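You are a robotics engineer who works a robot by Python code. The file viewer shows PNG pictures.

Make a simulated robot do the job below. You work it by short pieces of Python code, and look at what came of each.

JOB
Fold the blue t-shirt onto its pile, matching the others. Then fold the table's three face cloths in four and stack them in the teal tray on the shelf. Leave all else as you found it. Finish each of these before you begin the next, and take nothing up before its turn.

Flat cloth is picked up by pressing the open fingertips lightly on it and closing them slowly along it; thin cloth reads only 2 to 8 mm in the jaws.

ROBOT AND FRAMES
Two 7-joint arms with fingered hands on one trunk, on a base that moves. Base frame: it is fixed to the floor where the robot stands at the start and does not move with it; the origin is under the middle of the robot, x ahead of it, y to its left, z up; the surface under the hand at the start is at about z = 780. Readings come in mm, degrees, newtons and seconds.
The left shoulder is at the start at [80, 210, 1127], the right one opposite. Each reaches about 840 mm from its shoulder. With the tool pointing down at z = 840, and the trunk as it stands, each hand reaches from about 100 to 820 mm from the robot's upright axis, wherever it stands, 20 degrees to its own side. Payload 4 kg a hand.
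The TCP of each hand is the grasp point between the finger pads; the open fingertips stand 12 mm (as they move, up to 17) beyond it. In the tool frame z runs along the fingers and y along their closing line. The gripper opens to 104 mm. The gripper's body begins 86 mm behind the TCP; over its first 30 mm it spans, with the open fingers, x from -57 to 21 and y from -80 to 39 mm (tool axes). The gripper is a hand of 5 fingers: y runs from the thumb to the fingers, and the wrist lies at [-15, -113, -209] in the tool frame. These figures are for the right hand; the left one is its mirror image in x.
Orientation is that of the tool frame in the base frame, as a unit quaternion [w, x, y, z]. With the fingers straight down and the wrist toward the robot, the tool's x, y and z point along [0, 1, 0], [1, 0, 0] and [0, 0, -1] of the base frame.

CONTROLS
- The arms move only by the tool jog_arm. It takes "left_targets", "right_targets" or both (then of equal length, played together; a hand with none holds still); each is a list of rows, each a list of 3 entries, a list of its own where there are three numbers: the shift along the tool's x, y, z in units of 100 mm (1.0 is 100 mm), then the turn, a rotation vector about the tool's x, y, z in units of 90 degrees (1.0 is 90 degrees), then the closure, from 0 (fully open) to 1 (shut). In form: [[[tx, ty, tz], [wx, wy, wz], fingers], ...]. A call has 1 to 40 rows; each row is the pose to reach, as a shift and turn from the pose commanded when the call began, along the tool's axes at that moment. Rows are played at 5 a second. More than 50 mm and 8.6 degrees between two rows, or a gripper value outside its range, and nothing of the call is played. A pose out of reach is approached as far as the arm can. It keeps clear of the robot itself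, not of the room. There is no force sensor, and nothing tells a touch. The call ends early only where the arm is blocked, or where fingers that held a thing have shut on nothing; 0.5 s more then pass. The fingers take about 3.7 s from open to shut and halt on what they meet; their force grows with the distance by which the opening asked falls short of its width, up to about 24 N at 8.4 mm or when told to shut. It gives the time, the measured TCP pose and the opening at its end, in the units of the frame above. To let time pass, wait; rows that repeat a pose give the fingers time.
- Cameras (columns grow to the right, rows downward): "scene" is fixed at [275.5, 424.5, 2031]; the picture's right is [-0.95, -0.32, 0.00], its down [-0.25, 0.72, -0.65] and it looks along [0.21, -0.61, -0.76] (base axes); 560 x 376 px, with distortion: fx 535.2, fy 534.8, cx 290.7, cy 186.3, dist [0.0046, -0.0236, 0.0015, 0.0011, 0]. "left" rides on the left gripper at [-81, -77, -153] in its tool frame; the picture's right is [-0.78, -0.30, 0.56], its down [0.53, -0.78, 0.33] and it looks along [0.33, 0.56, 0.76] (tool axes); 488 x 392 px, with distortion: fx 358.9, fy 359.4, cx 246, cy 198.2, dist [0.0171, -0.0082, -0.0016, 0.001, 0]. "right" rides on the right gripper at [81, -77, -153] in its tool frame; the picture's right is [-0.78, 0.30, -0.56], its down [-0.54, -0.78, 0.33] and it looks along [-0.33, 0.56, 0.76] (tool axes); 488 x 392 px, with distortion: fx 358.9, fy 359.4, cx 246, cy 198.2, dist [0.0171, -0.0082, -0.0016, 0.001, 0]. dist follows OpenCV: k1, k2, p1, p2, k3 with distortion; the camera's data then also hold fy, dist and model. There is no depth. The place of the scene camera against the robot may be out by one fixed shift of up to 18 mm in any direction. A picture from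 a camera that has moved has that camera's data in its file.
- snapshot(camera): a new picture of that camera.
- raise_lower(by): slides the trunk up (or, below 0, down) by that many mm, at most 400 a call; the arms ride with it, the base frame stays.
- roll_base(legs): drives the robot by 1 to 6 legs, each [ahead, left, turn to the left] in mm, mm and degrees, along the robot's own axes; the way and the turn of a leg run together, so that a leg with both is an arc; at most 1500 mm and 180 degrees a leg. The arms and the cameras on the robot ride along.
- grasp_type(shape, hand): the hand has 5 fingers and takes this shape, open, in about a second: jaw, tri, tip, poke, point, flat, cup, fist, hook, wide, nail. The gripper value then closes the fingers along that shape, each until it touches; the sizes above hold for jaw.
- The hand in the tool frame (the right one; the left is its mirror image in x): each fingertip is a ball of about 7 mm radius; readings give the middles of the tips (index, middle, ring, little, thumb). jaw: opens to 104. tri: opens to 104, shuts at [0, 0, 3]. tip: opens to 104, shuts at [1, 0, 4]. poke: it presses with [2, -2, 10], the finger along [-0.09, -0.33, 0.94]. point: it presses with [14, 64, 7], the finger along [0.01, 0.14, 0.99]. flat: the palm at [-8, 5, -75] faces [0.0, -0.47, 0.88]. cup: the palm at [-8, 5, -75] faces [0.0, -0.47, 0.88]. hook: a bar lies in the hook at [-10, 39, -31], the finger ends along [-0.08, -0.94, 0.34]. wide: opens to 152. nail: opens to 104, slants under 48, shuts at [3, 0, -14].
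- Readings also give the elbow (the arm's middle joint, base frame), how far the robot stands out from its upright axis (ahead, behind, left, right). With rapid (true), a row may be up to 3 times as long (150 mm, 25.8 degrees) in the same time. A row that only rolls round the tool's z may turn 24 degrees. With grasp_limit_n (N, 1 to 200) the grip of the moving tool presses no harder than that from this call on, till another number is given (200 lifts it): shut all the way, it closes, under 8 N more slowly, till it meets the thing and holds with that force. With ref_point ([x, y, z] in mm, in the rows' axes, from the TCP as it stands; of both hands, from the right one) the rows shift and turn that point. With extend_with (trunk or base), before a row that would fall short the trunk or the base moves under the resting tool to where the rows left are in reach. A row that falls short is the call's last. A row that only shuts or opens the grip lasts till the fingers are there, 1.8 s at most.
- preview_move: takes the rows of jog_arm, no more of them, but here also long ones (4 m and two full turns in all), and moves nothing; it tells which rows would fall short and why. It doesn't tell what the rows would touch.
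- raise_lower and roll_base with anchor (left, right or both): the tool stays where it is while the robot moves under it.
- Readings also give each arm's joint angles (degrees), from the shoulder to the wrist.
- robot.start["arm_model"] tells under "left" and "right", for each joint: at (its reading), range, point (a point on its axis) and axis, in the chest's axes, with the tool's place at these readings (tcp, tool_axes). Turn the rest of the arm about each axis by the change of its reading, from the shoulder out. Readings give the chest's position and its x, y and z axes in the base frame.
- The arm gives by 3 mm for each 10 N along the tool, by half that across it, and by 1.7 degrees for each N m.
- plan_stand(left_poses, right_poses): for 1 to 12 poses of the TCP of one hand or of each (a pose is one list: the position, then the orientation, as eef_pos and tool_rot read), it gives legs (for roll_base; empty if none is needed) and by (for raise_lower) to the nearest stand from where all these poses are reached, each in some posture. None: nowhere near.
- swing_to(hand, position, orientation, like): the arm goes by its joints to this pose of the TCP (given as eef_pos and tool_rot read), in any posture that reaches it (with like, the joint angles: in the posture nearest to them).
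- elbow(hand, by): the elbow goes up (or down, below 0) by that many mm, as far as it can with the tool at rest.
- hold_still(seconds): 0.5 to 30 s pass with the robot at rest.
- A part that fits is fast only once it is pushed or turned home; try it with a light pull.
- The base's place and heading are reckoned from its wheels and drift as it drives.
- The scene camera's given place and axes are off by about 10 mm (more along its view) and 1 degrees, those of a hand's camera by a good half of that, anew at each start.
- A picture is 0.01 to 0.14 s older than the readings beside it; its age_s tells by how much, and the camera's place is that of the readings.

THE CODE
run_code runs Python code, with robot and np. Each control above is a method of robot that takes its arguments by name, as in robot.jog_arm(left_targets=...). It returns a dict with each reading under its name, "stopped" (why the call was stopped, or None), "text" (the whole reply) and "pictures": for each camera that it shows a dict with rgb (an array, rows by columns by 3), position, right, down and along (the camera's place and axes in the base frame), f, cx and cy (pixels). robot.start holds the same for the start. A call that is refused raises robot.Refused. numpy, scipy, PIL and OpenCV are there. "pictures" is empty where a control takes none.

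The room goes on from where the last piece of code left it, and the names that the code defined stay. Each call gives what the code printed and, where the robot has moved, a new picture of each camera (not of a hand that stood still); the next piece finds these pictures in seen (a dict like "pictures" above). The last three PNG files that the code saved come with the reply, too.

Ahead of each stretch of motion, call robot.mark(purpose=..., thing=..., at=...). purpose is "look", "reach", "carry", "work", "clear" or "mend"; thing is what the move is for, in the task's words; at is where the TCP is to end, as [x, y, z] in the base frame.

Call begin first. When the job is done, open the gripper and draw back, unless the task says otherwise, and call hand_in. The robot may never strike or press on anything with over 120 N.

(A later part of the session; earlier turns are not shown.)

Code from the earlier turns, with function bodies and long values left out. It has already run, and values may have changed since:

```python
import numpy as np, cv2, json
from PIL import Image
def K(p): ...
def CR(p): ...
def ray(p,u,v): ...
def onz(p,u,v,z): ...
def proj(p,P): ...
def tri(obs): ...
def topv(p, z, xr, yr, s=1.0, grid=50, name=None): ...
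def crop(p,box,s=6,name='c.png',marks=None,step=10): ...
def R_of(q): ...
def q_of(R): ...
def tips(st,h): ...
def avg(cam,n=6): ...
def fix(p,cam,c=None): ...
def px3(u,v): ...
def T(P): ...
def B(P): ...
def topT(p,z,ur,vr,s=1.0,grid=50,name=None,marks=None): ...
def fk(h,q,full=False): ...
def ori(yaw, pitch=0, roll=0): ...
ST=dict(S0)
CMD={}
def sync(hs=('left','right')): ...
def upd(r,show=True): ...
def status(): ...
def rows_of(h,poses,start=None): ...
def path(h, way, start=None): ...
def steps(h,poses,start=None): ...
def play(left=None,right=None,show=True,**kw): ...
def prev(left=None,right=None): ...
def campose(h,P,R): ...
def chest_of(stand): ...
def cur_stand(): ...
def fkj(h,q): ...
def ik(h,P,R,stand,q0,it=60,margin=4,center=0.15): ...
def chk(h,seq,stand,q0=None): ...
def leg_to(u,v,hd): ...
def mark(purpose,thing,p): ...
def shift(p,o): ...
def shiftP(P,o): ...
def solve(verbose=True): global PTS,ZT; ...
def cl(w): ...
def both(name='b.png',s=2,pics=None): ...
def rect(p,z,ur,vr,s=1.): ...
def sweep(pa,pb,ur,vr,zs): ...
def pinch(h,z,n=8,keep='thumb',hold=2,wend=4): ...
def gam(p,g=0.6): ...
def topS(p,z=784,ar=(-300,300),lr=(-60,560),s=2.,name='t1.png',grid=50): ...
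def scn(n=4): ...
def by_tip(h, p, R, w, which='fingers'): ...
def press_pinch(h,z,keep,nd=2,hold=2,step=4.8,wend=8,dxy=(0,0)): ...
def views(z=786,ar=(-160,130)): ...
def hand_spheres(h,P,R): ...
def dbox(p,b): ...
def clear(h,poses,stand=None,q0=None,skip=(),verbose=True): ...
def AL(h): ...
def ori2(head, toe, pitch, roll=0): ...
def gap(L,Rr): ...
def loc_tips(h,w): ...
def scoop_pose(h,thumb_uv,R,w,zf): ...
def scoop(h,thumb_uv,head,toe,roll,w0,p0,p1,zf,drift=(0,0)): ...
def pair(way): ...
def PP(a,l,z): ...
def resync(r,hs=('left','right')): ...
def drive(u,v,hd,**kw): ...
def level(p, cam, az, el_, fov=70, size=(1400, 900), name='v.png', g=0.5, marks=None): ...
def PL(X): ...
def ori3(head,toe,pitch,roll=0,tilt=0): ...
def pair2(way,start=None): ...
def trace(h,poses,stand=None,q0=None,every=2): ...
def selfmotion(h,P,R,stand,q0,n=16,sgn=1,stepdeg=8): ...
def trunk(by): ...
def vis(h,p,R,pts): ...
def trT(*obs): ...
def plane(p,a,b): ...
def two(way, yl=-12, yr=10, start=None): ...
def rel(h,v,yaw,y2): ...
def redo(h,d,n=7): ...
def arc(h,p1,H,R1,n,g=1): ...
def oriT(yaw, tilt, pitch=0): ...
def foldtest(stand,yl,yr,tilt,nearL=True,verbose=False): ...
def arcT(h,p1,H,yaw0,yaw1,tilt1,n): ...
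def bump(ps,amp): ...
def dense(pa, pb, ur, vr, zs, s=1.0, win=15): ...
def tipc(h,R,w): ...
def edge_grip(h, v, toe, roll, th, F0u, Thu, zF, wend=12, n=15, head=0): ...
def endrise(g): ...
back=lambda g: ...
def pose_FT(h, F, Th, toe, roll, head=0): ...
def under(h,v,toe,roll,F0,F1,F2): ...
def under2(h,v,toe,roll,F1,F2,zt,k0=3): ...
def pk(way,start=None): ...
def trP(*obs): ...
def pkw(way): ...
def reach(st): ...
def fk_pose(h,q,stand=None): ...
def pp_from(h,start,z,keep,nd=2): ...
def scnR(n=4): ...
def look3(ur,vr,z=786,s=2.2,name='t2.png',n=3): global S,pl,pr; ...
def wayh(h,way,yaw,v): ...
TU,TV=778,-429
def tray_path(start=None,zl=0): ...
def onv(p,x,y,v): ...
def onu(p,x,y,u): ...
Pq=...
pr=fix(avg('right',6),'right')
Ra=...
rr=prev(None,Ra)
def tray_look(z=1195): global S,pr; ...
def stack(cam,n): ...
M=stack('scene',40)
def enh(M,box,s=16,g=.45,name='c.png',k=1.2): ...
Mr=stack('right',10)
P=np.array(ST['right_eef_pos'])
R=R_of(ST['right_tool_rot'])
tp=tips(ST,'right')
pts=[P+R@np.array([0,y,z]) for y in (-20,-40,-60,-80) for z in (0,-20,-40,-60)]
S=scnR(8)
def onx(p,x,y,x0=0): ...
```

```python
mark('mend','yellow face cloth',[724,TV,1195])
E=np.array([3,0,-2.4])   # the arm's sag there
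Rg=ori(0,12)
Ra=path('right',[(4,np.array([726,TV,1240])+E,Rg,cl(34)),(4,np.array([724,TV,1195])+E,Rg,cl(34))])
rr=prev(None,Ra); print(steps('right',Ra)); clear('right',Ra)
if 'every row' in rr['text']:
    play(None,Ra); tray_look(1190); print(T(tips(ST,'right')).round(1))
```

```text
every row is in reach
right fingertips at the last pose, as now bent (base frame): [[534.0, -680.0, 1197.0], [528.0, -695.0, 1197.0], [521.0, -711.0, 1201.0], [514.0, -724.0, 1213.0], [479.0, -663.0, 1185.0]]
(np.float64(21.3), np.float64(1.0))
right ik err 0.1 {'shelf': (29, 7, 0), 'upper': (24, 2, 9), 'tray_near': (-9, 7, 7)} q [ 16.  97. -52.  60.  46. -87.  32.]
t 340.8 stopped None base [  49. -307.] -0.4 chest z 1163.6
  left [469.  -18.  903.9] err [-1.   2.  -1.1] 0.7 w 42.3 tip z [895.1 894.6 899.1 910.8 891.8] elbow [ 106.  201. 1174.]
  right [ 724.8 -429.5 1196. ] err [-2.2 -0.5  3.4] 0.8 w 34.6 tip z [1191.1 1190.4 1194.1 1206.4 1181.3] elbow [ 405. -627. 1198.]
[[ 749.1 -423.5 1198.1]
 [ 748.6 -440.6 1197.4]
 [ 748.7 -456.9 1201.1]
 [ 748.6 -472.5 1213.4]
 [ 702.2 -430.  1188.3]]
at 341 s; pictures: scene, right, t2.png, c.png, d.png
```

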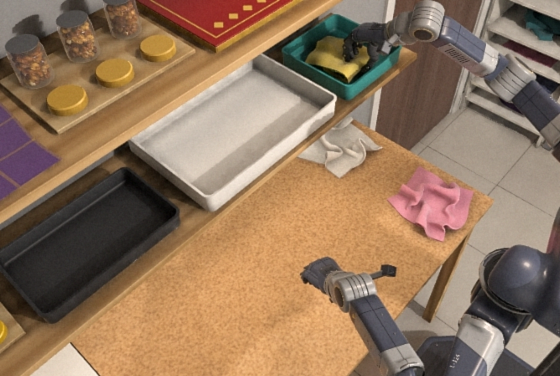

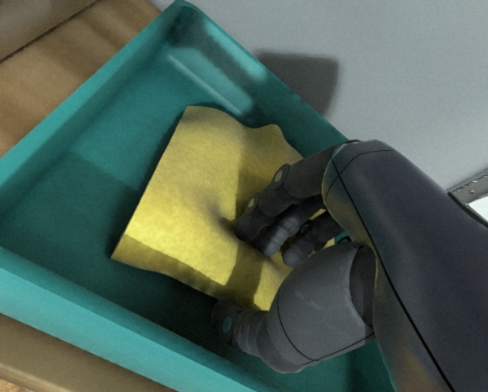

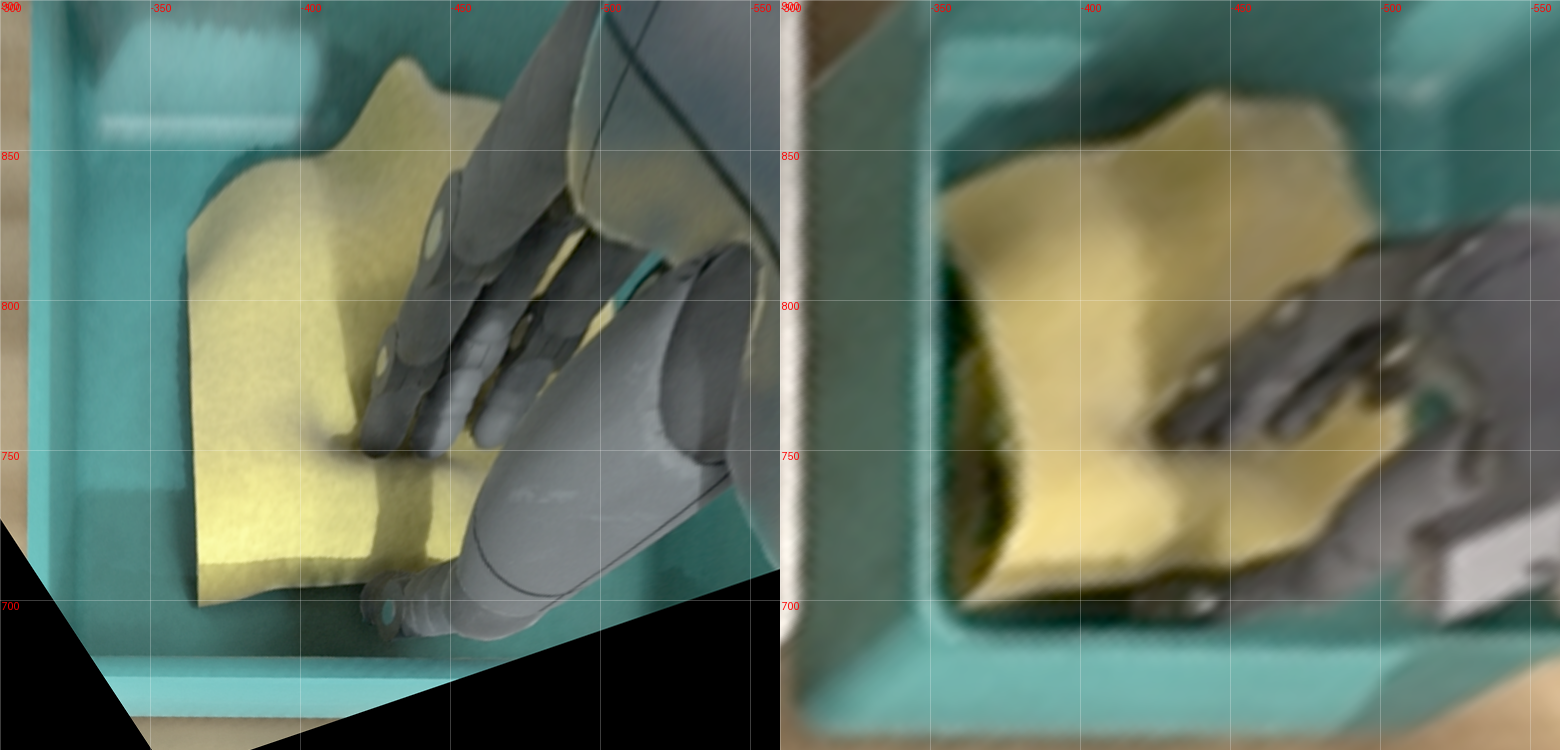

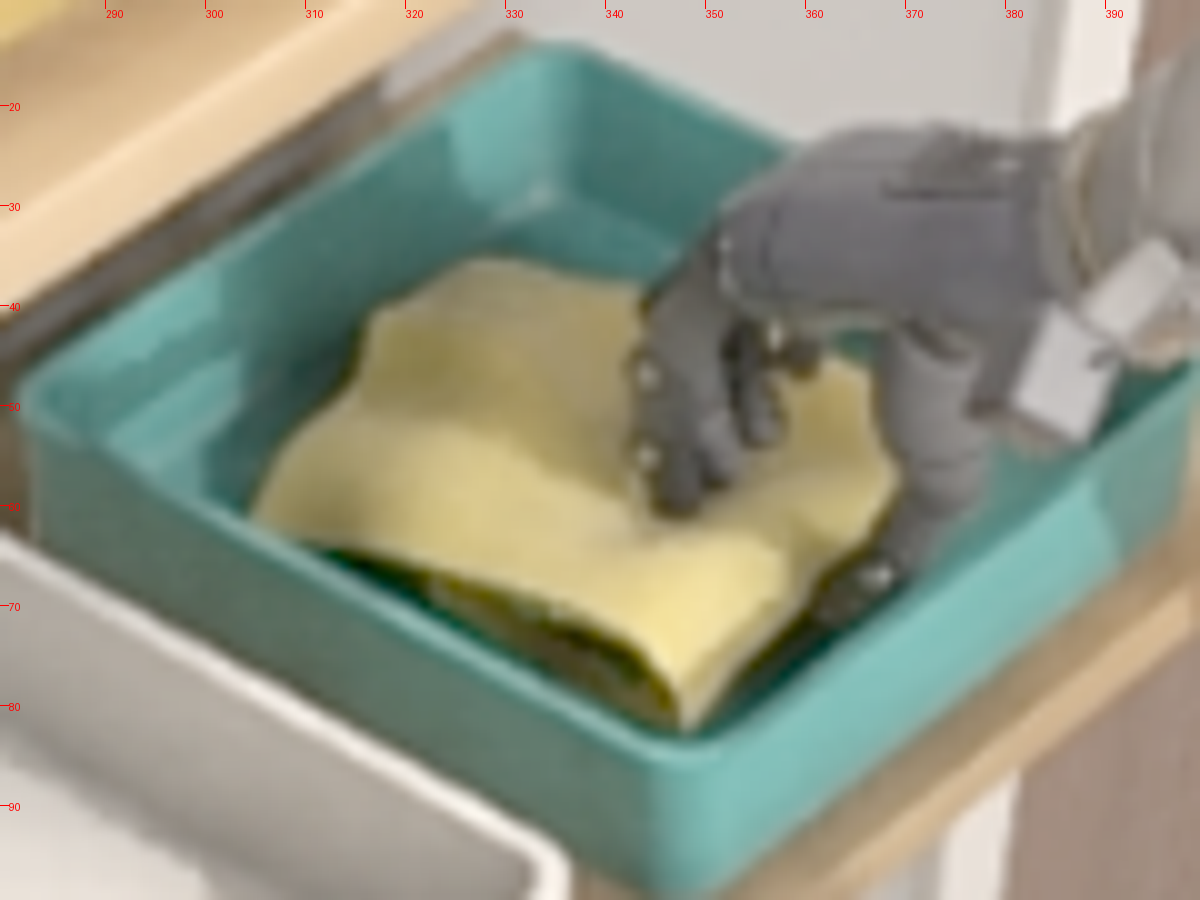

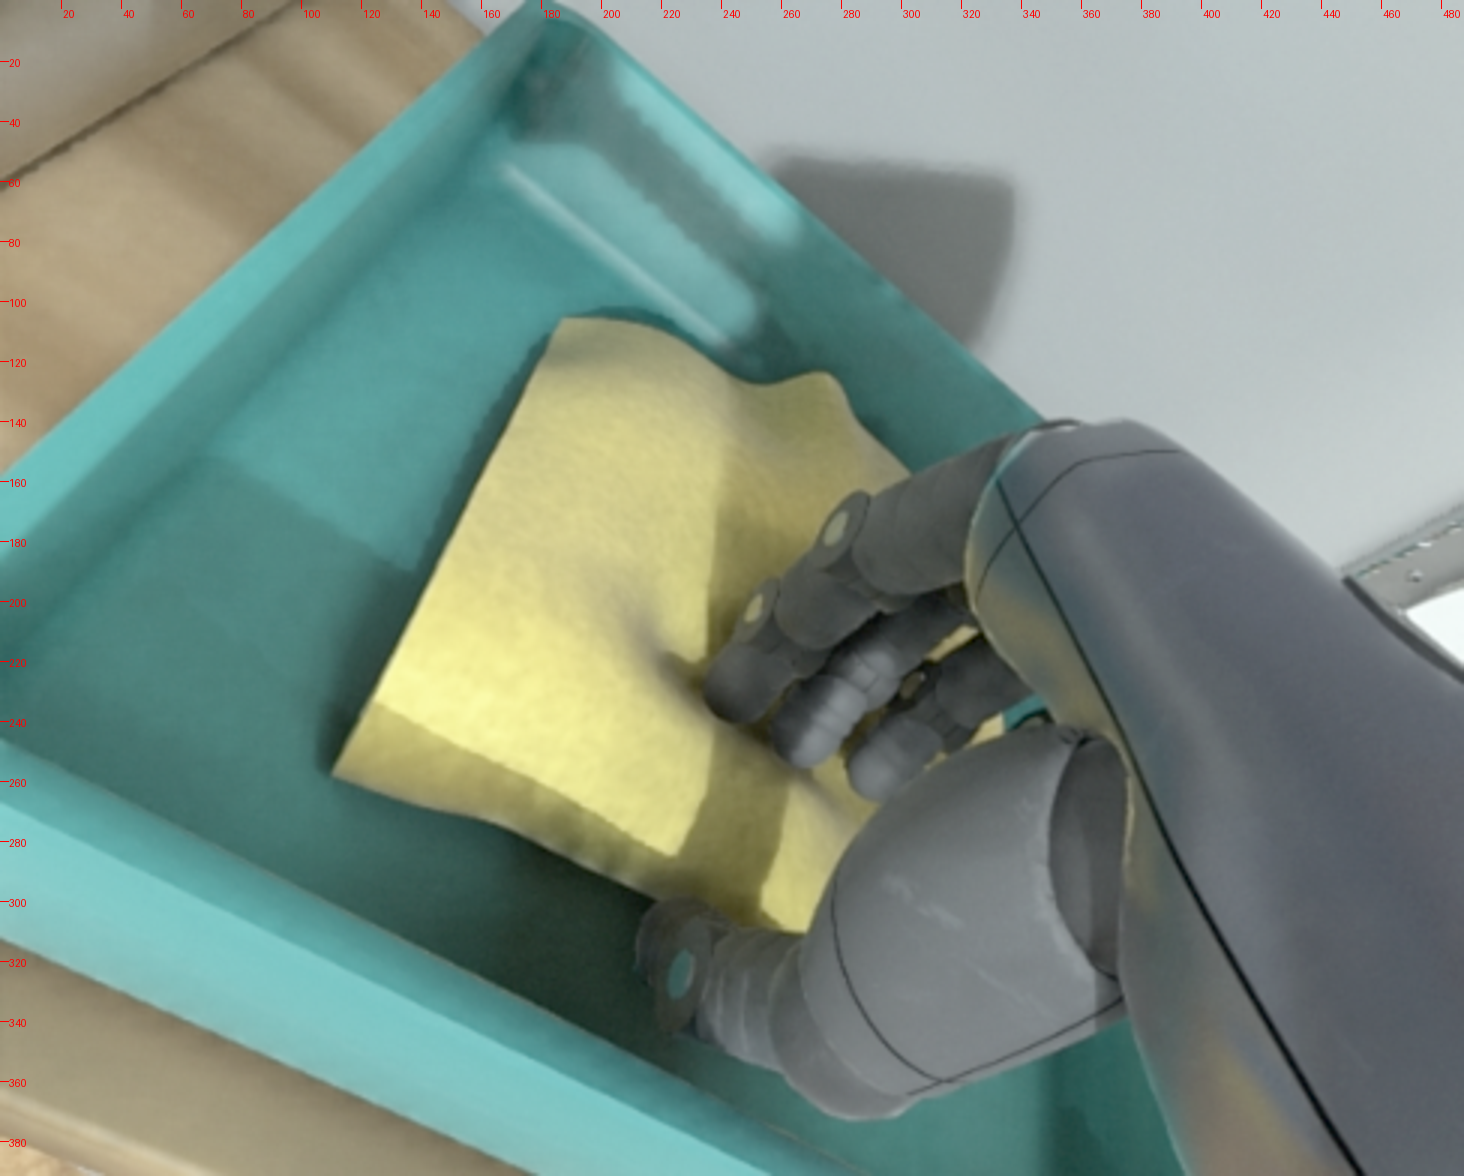

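```python
F=np.array([748.5,TV,1196.0])
out=[]
for w,p in [(29.5,13),(25,15),(20.5,17),(16,19),(11.5,21),(7,22),(2,22),(0,22),(0,22),(0,22)]:
    R_=ori(0,p); Pt=F-T(R_@np.array([0,max(w,12)/2+7,4.3]))+E
    out.append((B(Pt),R_,cl(w)))
print([T(o[0]).round().tolist() for o in out])
play(None,out); tray_look(1195); print(T(tips(ST,'right')).round(1))
```

```text
[[729.0, -429.0, 1193.0], [732.0, -429.0, 1193.0], [734.0, -429.0, 1193.0], [736.0, -429.0, 1193.0], [738.0, -429.0, 1193.0], [738.0, -429.0, 1193.0], [738.0, -429.0, 1193.0], [738.0, -429.0, 1193.0], [738.0, -429.0, 1193.0], [738.0, -429.0, 1193.0]]
t 343.6 stopped None base [  49. -307.] -0.4 chest z 1163.6
  left [468.7 -18.  904. ] err [-1.3  2.  -1. ] 0.7 w 42.3 tip z [895.2 894.7 899.2 910.9 891.9] elbow [ 107.  200. 1174.]
  right [ 735.2 -429.2 1197.2] err [-2.6 -0.2  4.5] 1.0 w 1.9 tip z [1190.1 1189.7 1190.4 1202.2 1185.2] elbow [ 399. -644. 1175.]
[[ 743.4 -420.  1197.1]
 [ 744.6 -440.  1196.7]
 [ 738.3 -457.  1197.4]
 [ 732.2 -472.9 1209.2]
 [ 727.2 -428.9 1192.2]]
at 344 s; pictures: scene, right, t2.png, c.png, d.png
```

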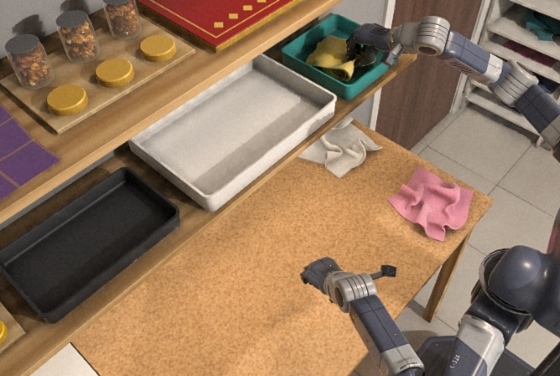

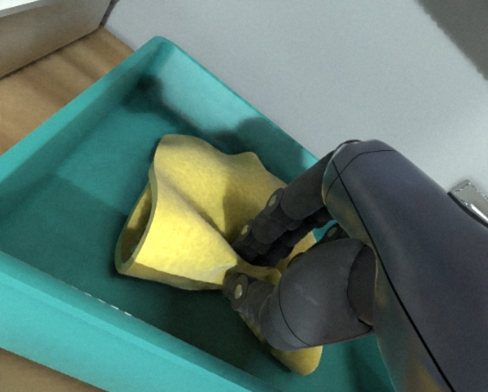

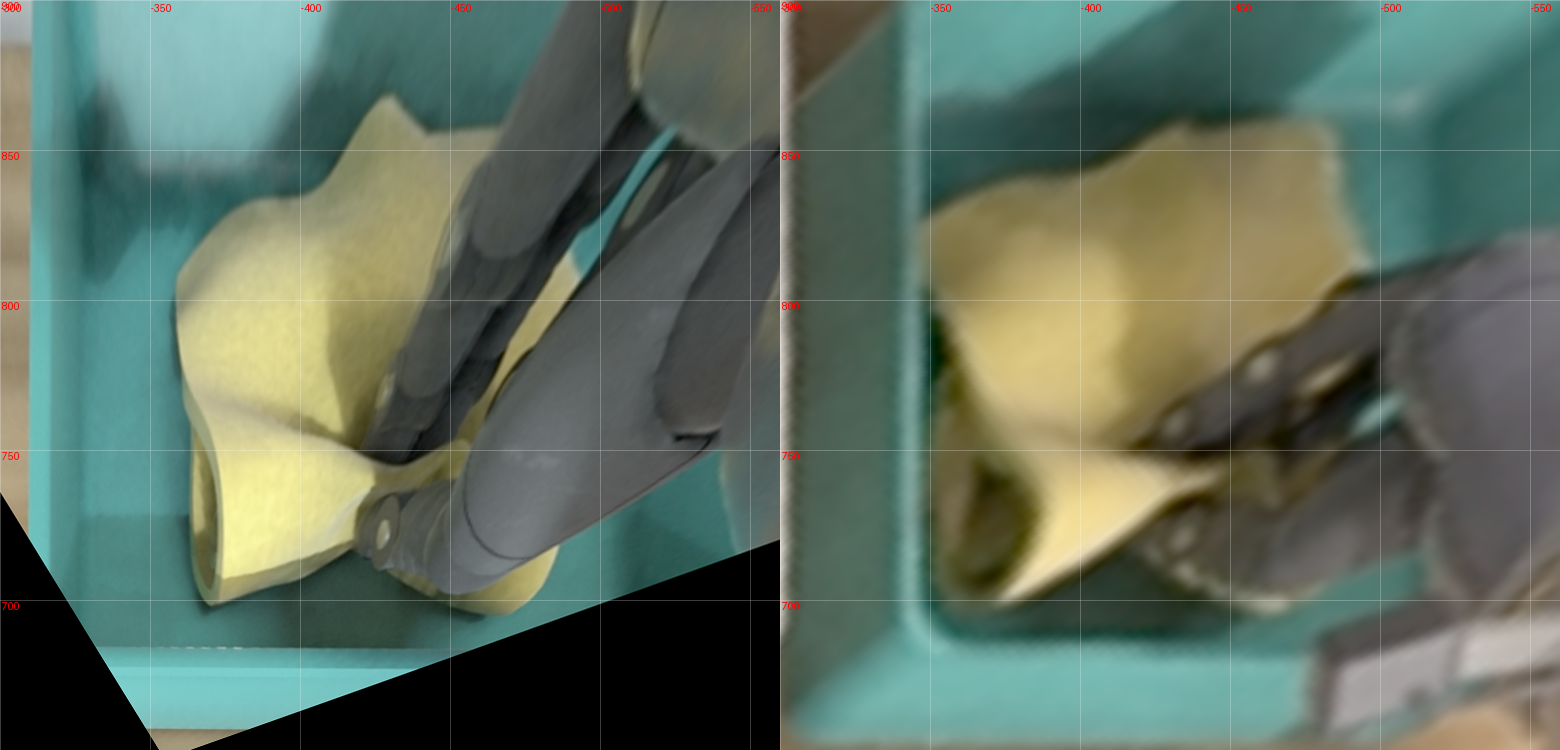

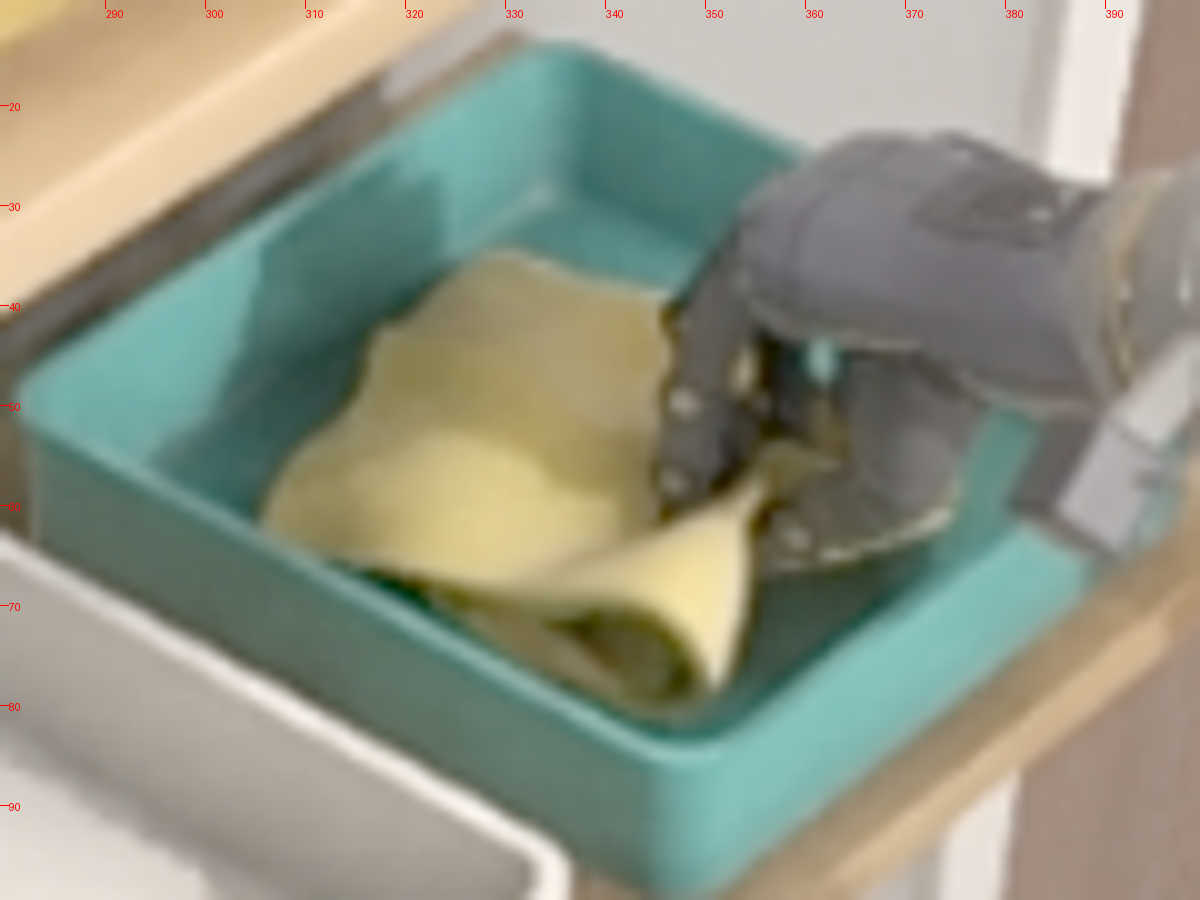

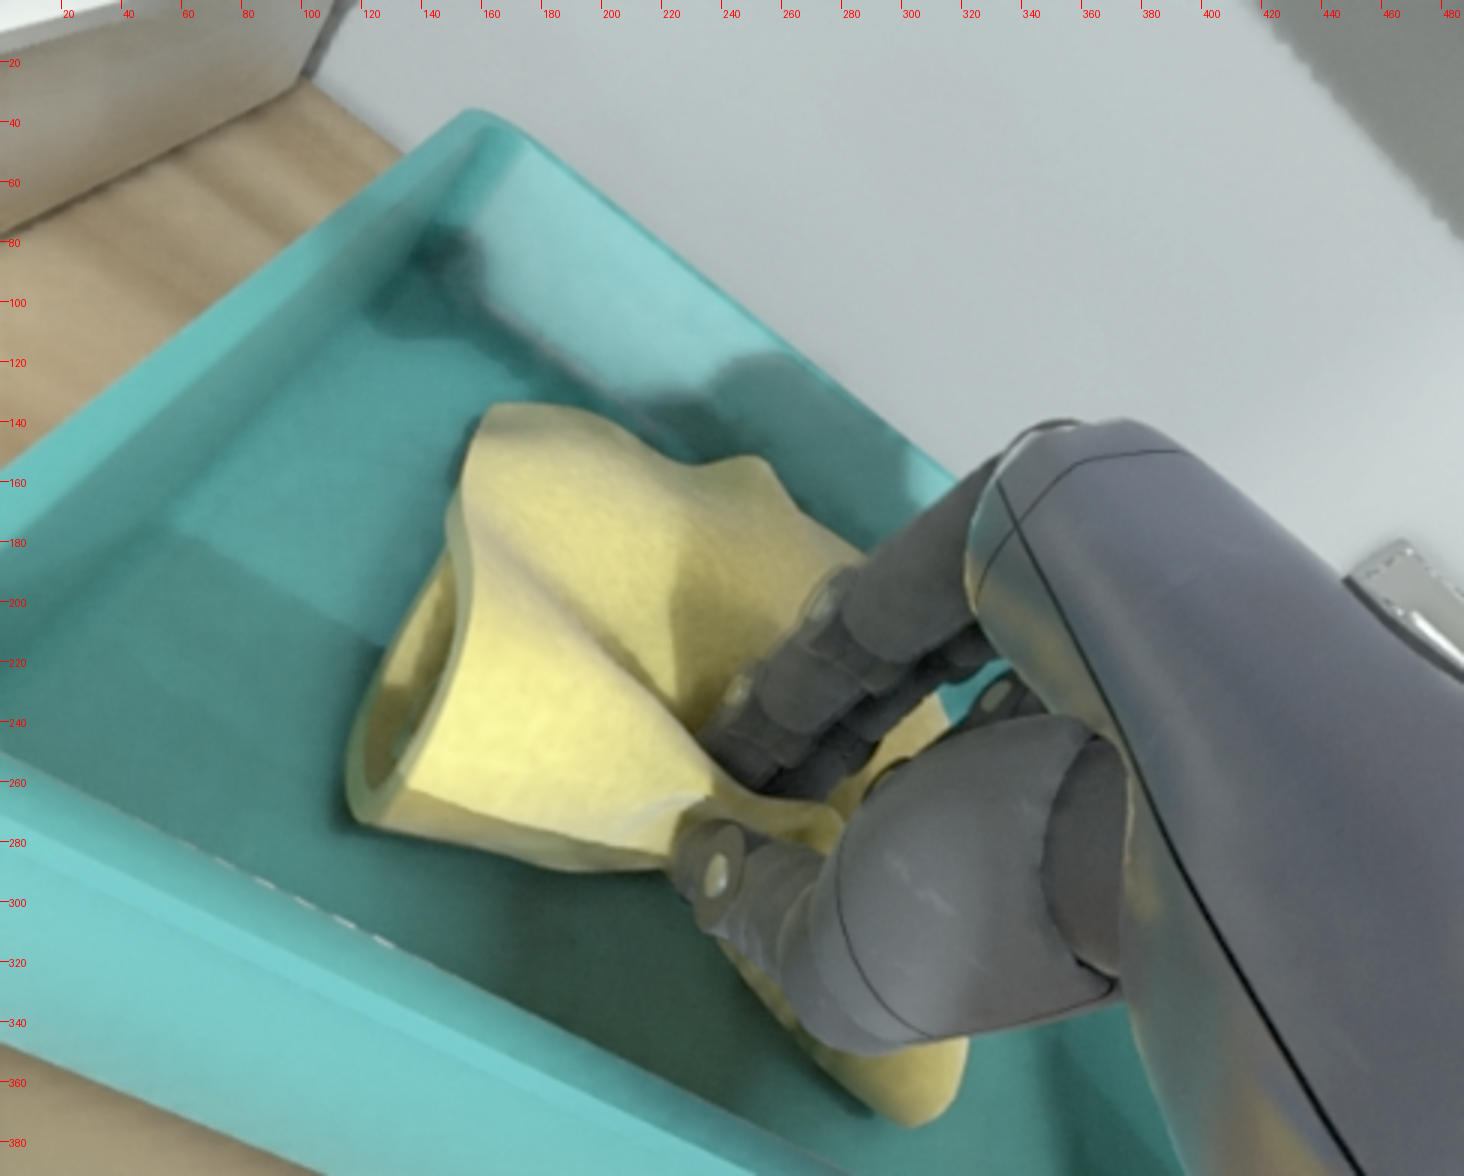

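```python
mark('mend','yellow face cloth',[480,-330,1120])
Ra=path('right',[(6,[745,TV,1320],ori(0,42),1),(4,[650,TV,1362],ori(0,52),1),(5,[520,TV+10,1380],ori(0,48),1)])
rr=prev(None,Ra); print(steps('right',Ra)); clear('right',Ra)
Rb=path('right',[(6,[745,TV,1320],ori(0,42),1),(4,[650,TV,1362],ori(0,52),1),(5,[520,TV+10,1370],ori(0,48),1),(9,[490,-340,1110],ori(5,15),1)])
rr=prev(None,Rb); print(steps('right',Rb),gap([(*CMD['left'],0)],Rb)); clear('right',Rb)
if 'every row' in rr['text']:
    play(None,Rb); Pq=both('b.png',2); S=scnR(4); crop(S,(260,0,480,260),4,'c.png')
```

```text
every row is in reach
right fingertips at the last pose, as now bent (base frame): [[326.0, -584.0, 1383.0], [320.0, -600.0, 1385.0], [307.0, -613.0, 1381.0], [292.0, -623.0, 1390.0], [312.0, -584.0, 1373.0]]
(np.float64(34.7), np.float64(3.3))
right ik err 0.3 {'shelf': (23, 0, 7), 'upper': (14, 8, 4), 'tray_near': (-16, 0, 7)} q [  33.  115.  -37.  106.   45. -102.   55.]
every row is in reach
right fingertips at the last pose, as now bent (base frame): [[332.0, -497.0, 1108.0], [327.0, -514.0, 1109.0], [314.0, -528.0, 1110.0], [307.0, -542.0, 1123.0], [313.0, -499.0, 1106.0]]
(np.float64(45.0), np.float64(3.7)) (219, 23, 10, 10)
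right ik err 0.3 {'shelf': (23, 0, 7), 'upper': (13, 8, 4), 'tray_near': (-16, 0, 7)} q [ 26. 107. -70. 118.  62. -96.  84.]
t 349.2 stopped None base [  49. -307.] -0.4 chest z 1163.6
  left [469.3 -18.  903.6] err [-0.7  2.  -1.4] 0.7 w 42.3 tip z [894.8 894.3 898.8 910.5 891.5] elbow [ 107.  200. 1174.]
  right [ 488.7 -339.9 1110.3] err [-1.3  0.1  0.3] 0.5 w 0.0 tip z [1099.7 1100.3 1103.4 1115.9 1098.8] elbow [ 384. -660. 1228.]
at 350 s; pictures: scene, right, b.png, c.png
```

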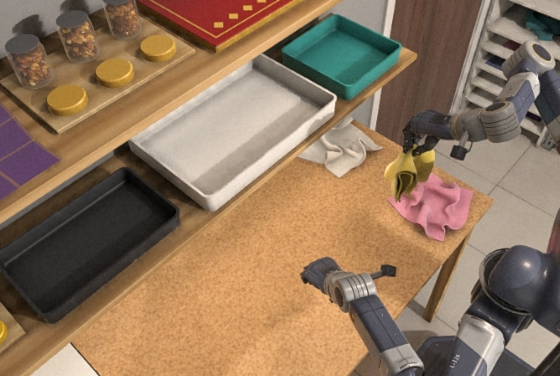

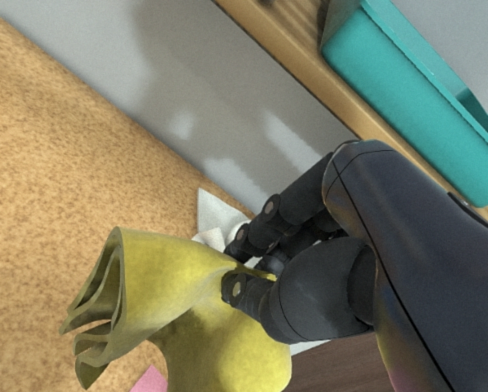

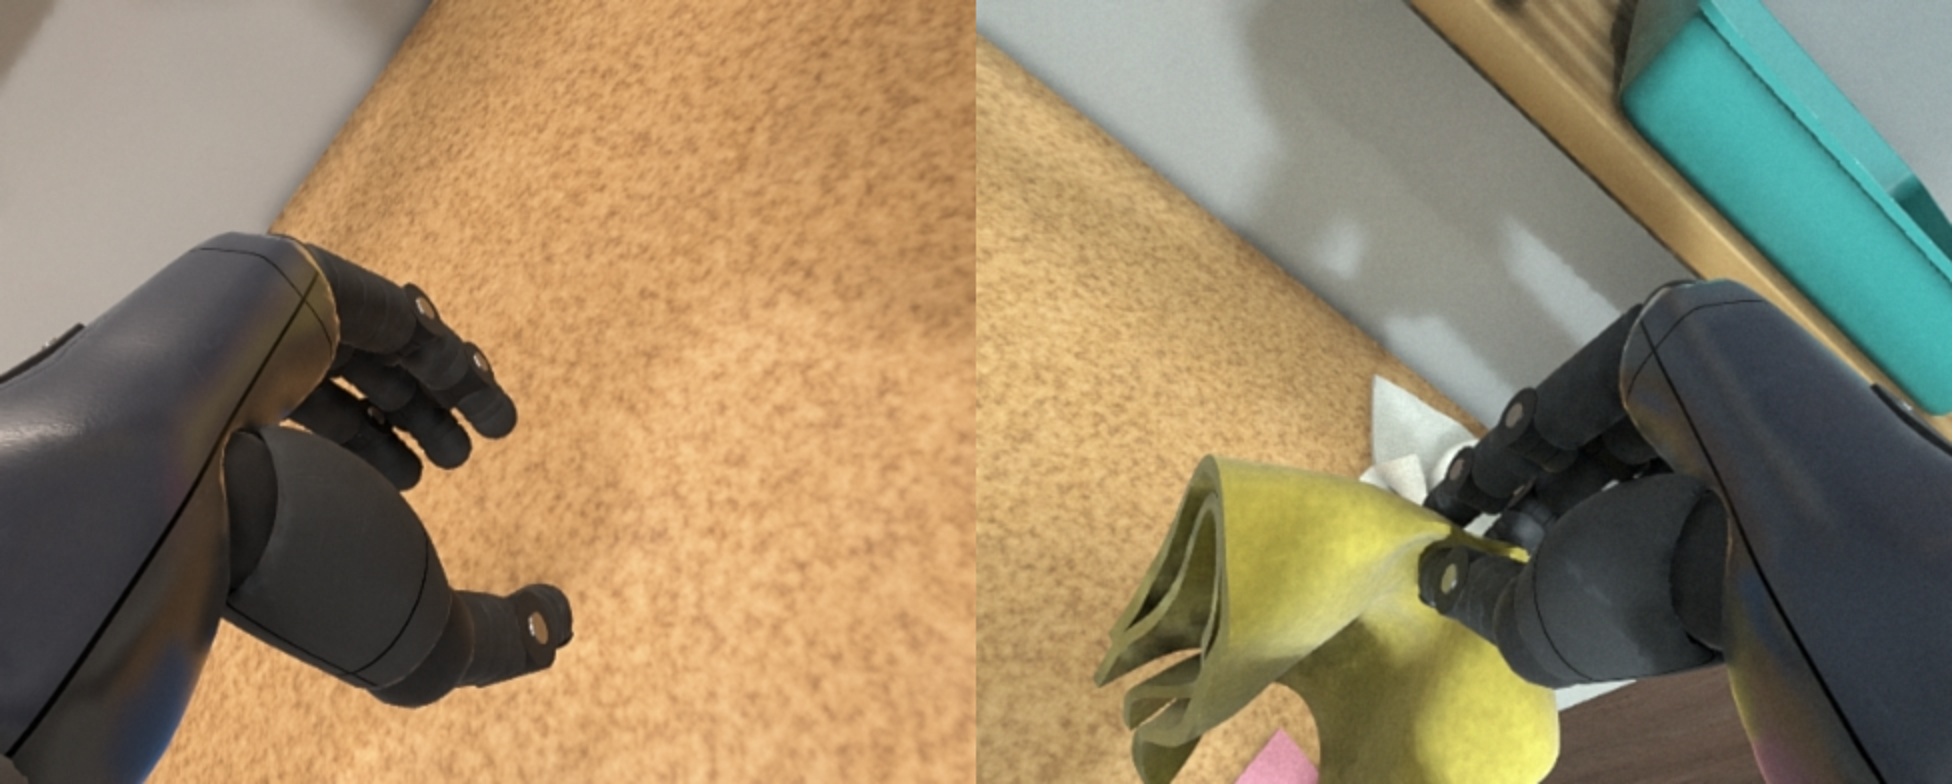

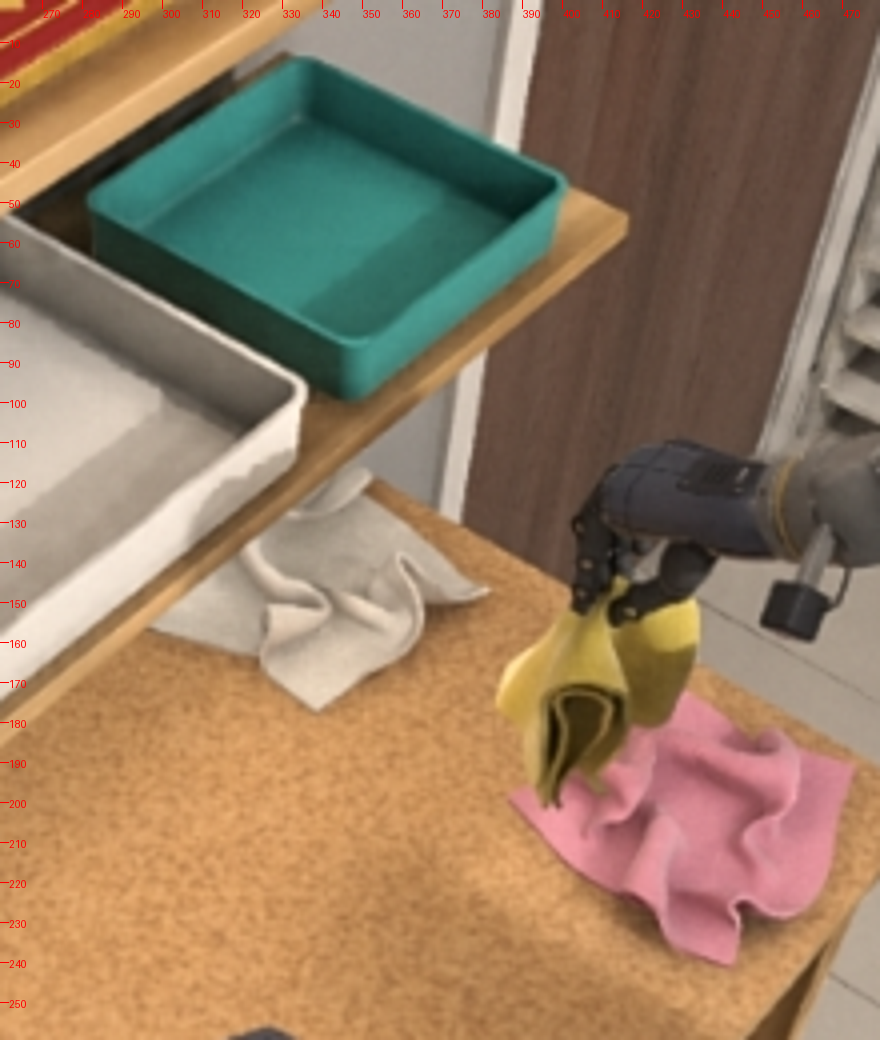

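```python
pr=fix(Pq['right'],'right')
crop(gam(S,.7),(375,135,445,210),14,'c.png',step=5); crop(gam(pr,.7),(40,210,310,392),5,'d.png',step=10)
print(T(ST['right_eef_pos']).round())
print('finger outer',trT((S,395.5,201.5),(pr,67,319)),'finger inner',trT((S,399.5,201.5),(pr,61,342)))
print('thumb inner',trT((S,407,196),(pr,76,364)),'thumb outer',trT((S,411,197.5),(pr,86,390)))
print('crest',trT((S,404,170),(pr,117,228)))
```

```text
[ 489. -340. 1110.]
finger outer (array([ 474.5, -287.6,  979.1]), array([4.8, 4.8])) finger inner (array([ 463.9, -293.3,  978.4]), array([1.6, 1.6]))
thumb inner (array([ 452.1, -306.5,  996. ]), array([0., 0.])) thumb outer (array([ 448.1, -323.4,  977.6]), array([0.1, 0.1]))
crest (array([ 460.4, -273.2, 1116.7]), array([1., 1.]))
at 350 s; pictures: c.png, d.png
```

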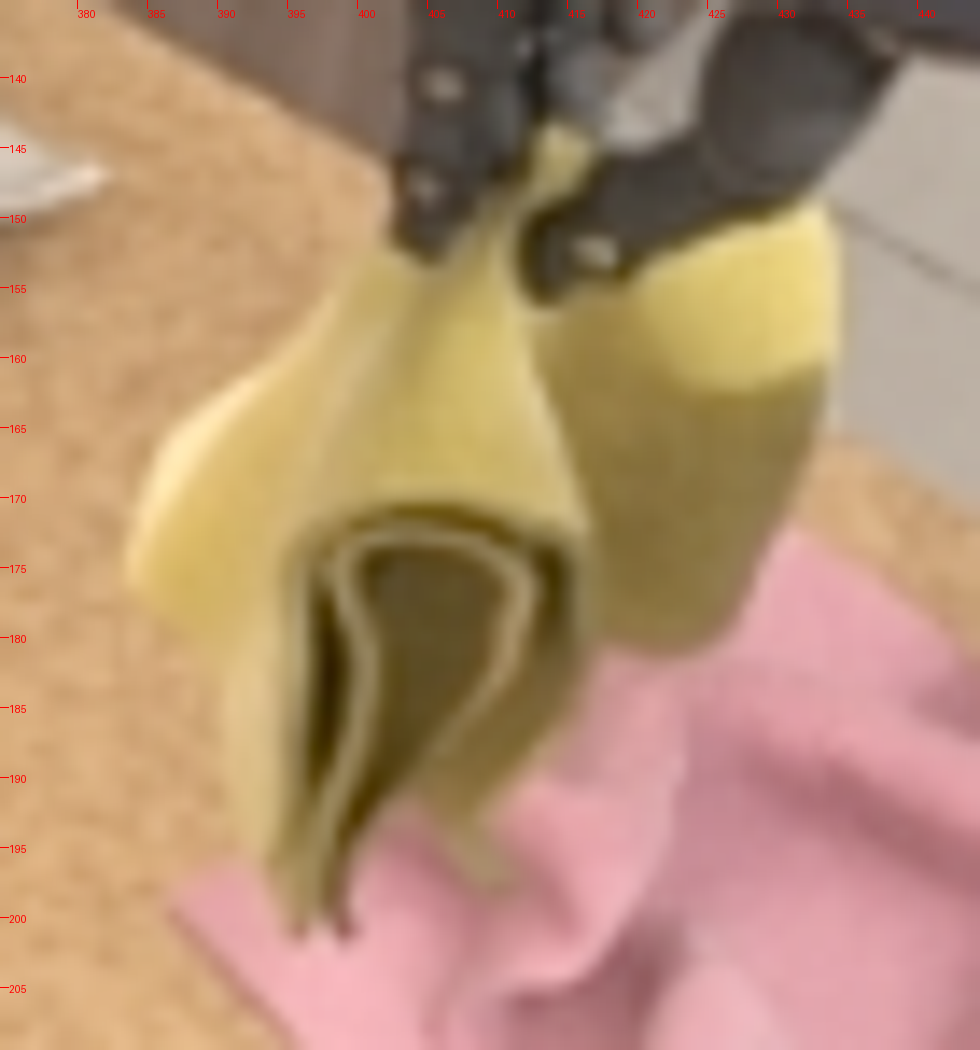

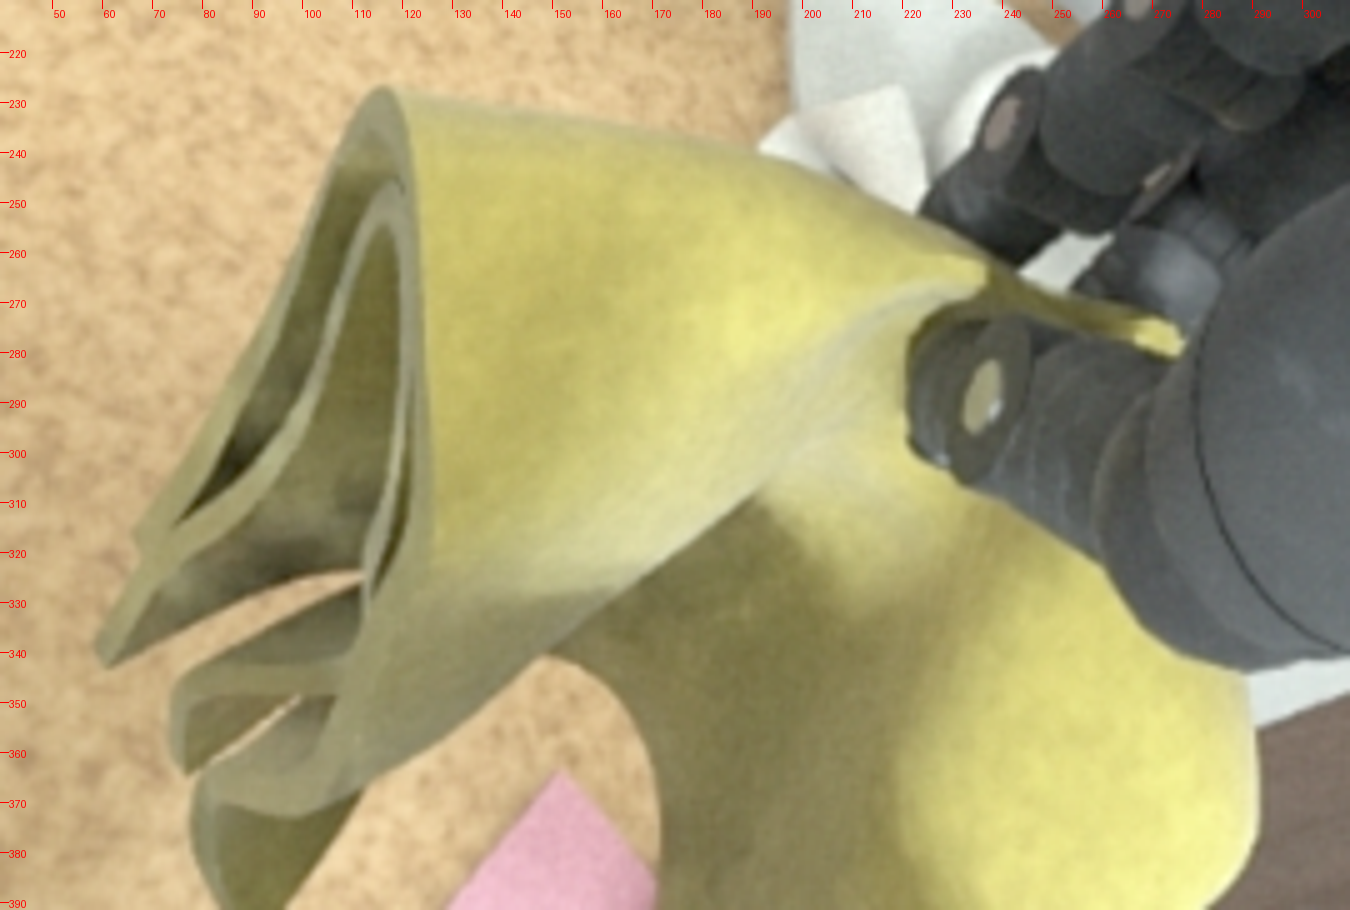

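```python
Ra=path('right',[(7,[420,-240,925],ori(3,5),1),(4,[480,-240,868],ori(0,3),1),(4,[570,-240,830],ori(0,0),1),(3,[630,-240,810],ori(0,-4),1)])
rr=prev(None,Ra); print(steps('right',Ra),gap([(*CMD['left'],0)],Ra)); clear('right',Ra)
if 'every row' in rr['text']:
    play(None,Ra); look3((440,720),(-400,0),z=795)
```

```text
every row is in reach
right fingertips at the last pose, as now bent (base frame): [[500.0, -459.0, 807.0], [491.0, -477.0, 807.0], [480.0, -487.0, 812.0], [477.0, -502.0, 824.0], [482.0, -458.0, 810.0]]
(np.float64(43.6), np.float64(1.5)) (40, 8, 10, 10)
right ik err 0.1 {'table': (35, 17, 0)} q [ -2.  70. -87.  59.  40. -69.  70.]
t 355.3 stopped None base [  49. -307.] -0.4 chest z 1162.7
  left [468.9 -17.8 903.7] err [-1.1  2.2 -1.3] 0.7 w 42.3 tip z [894.9 894.4 898.9 910.6 891.6] elbow [ 107.  200. 1173.]
  right [ 629.9 -238.4  813.1] err [-0.1  1.6  3.1] 0.6 w 0.0 tip z [801.2 800.8 806.1 818.4 802.3] elbow [ 422. -527. 1110.]
at 355 s; pictures: scene, right, t2.png, b.png
```

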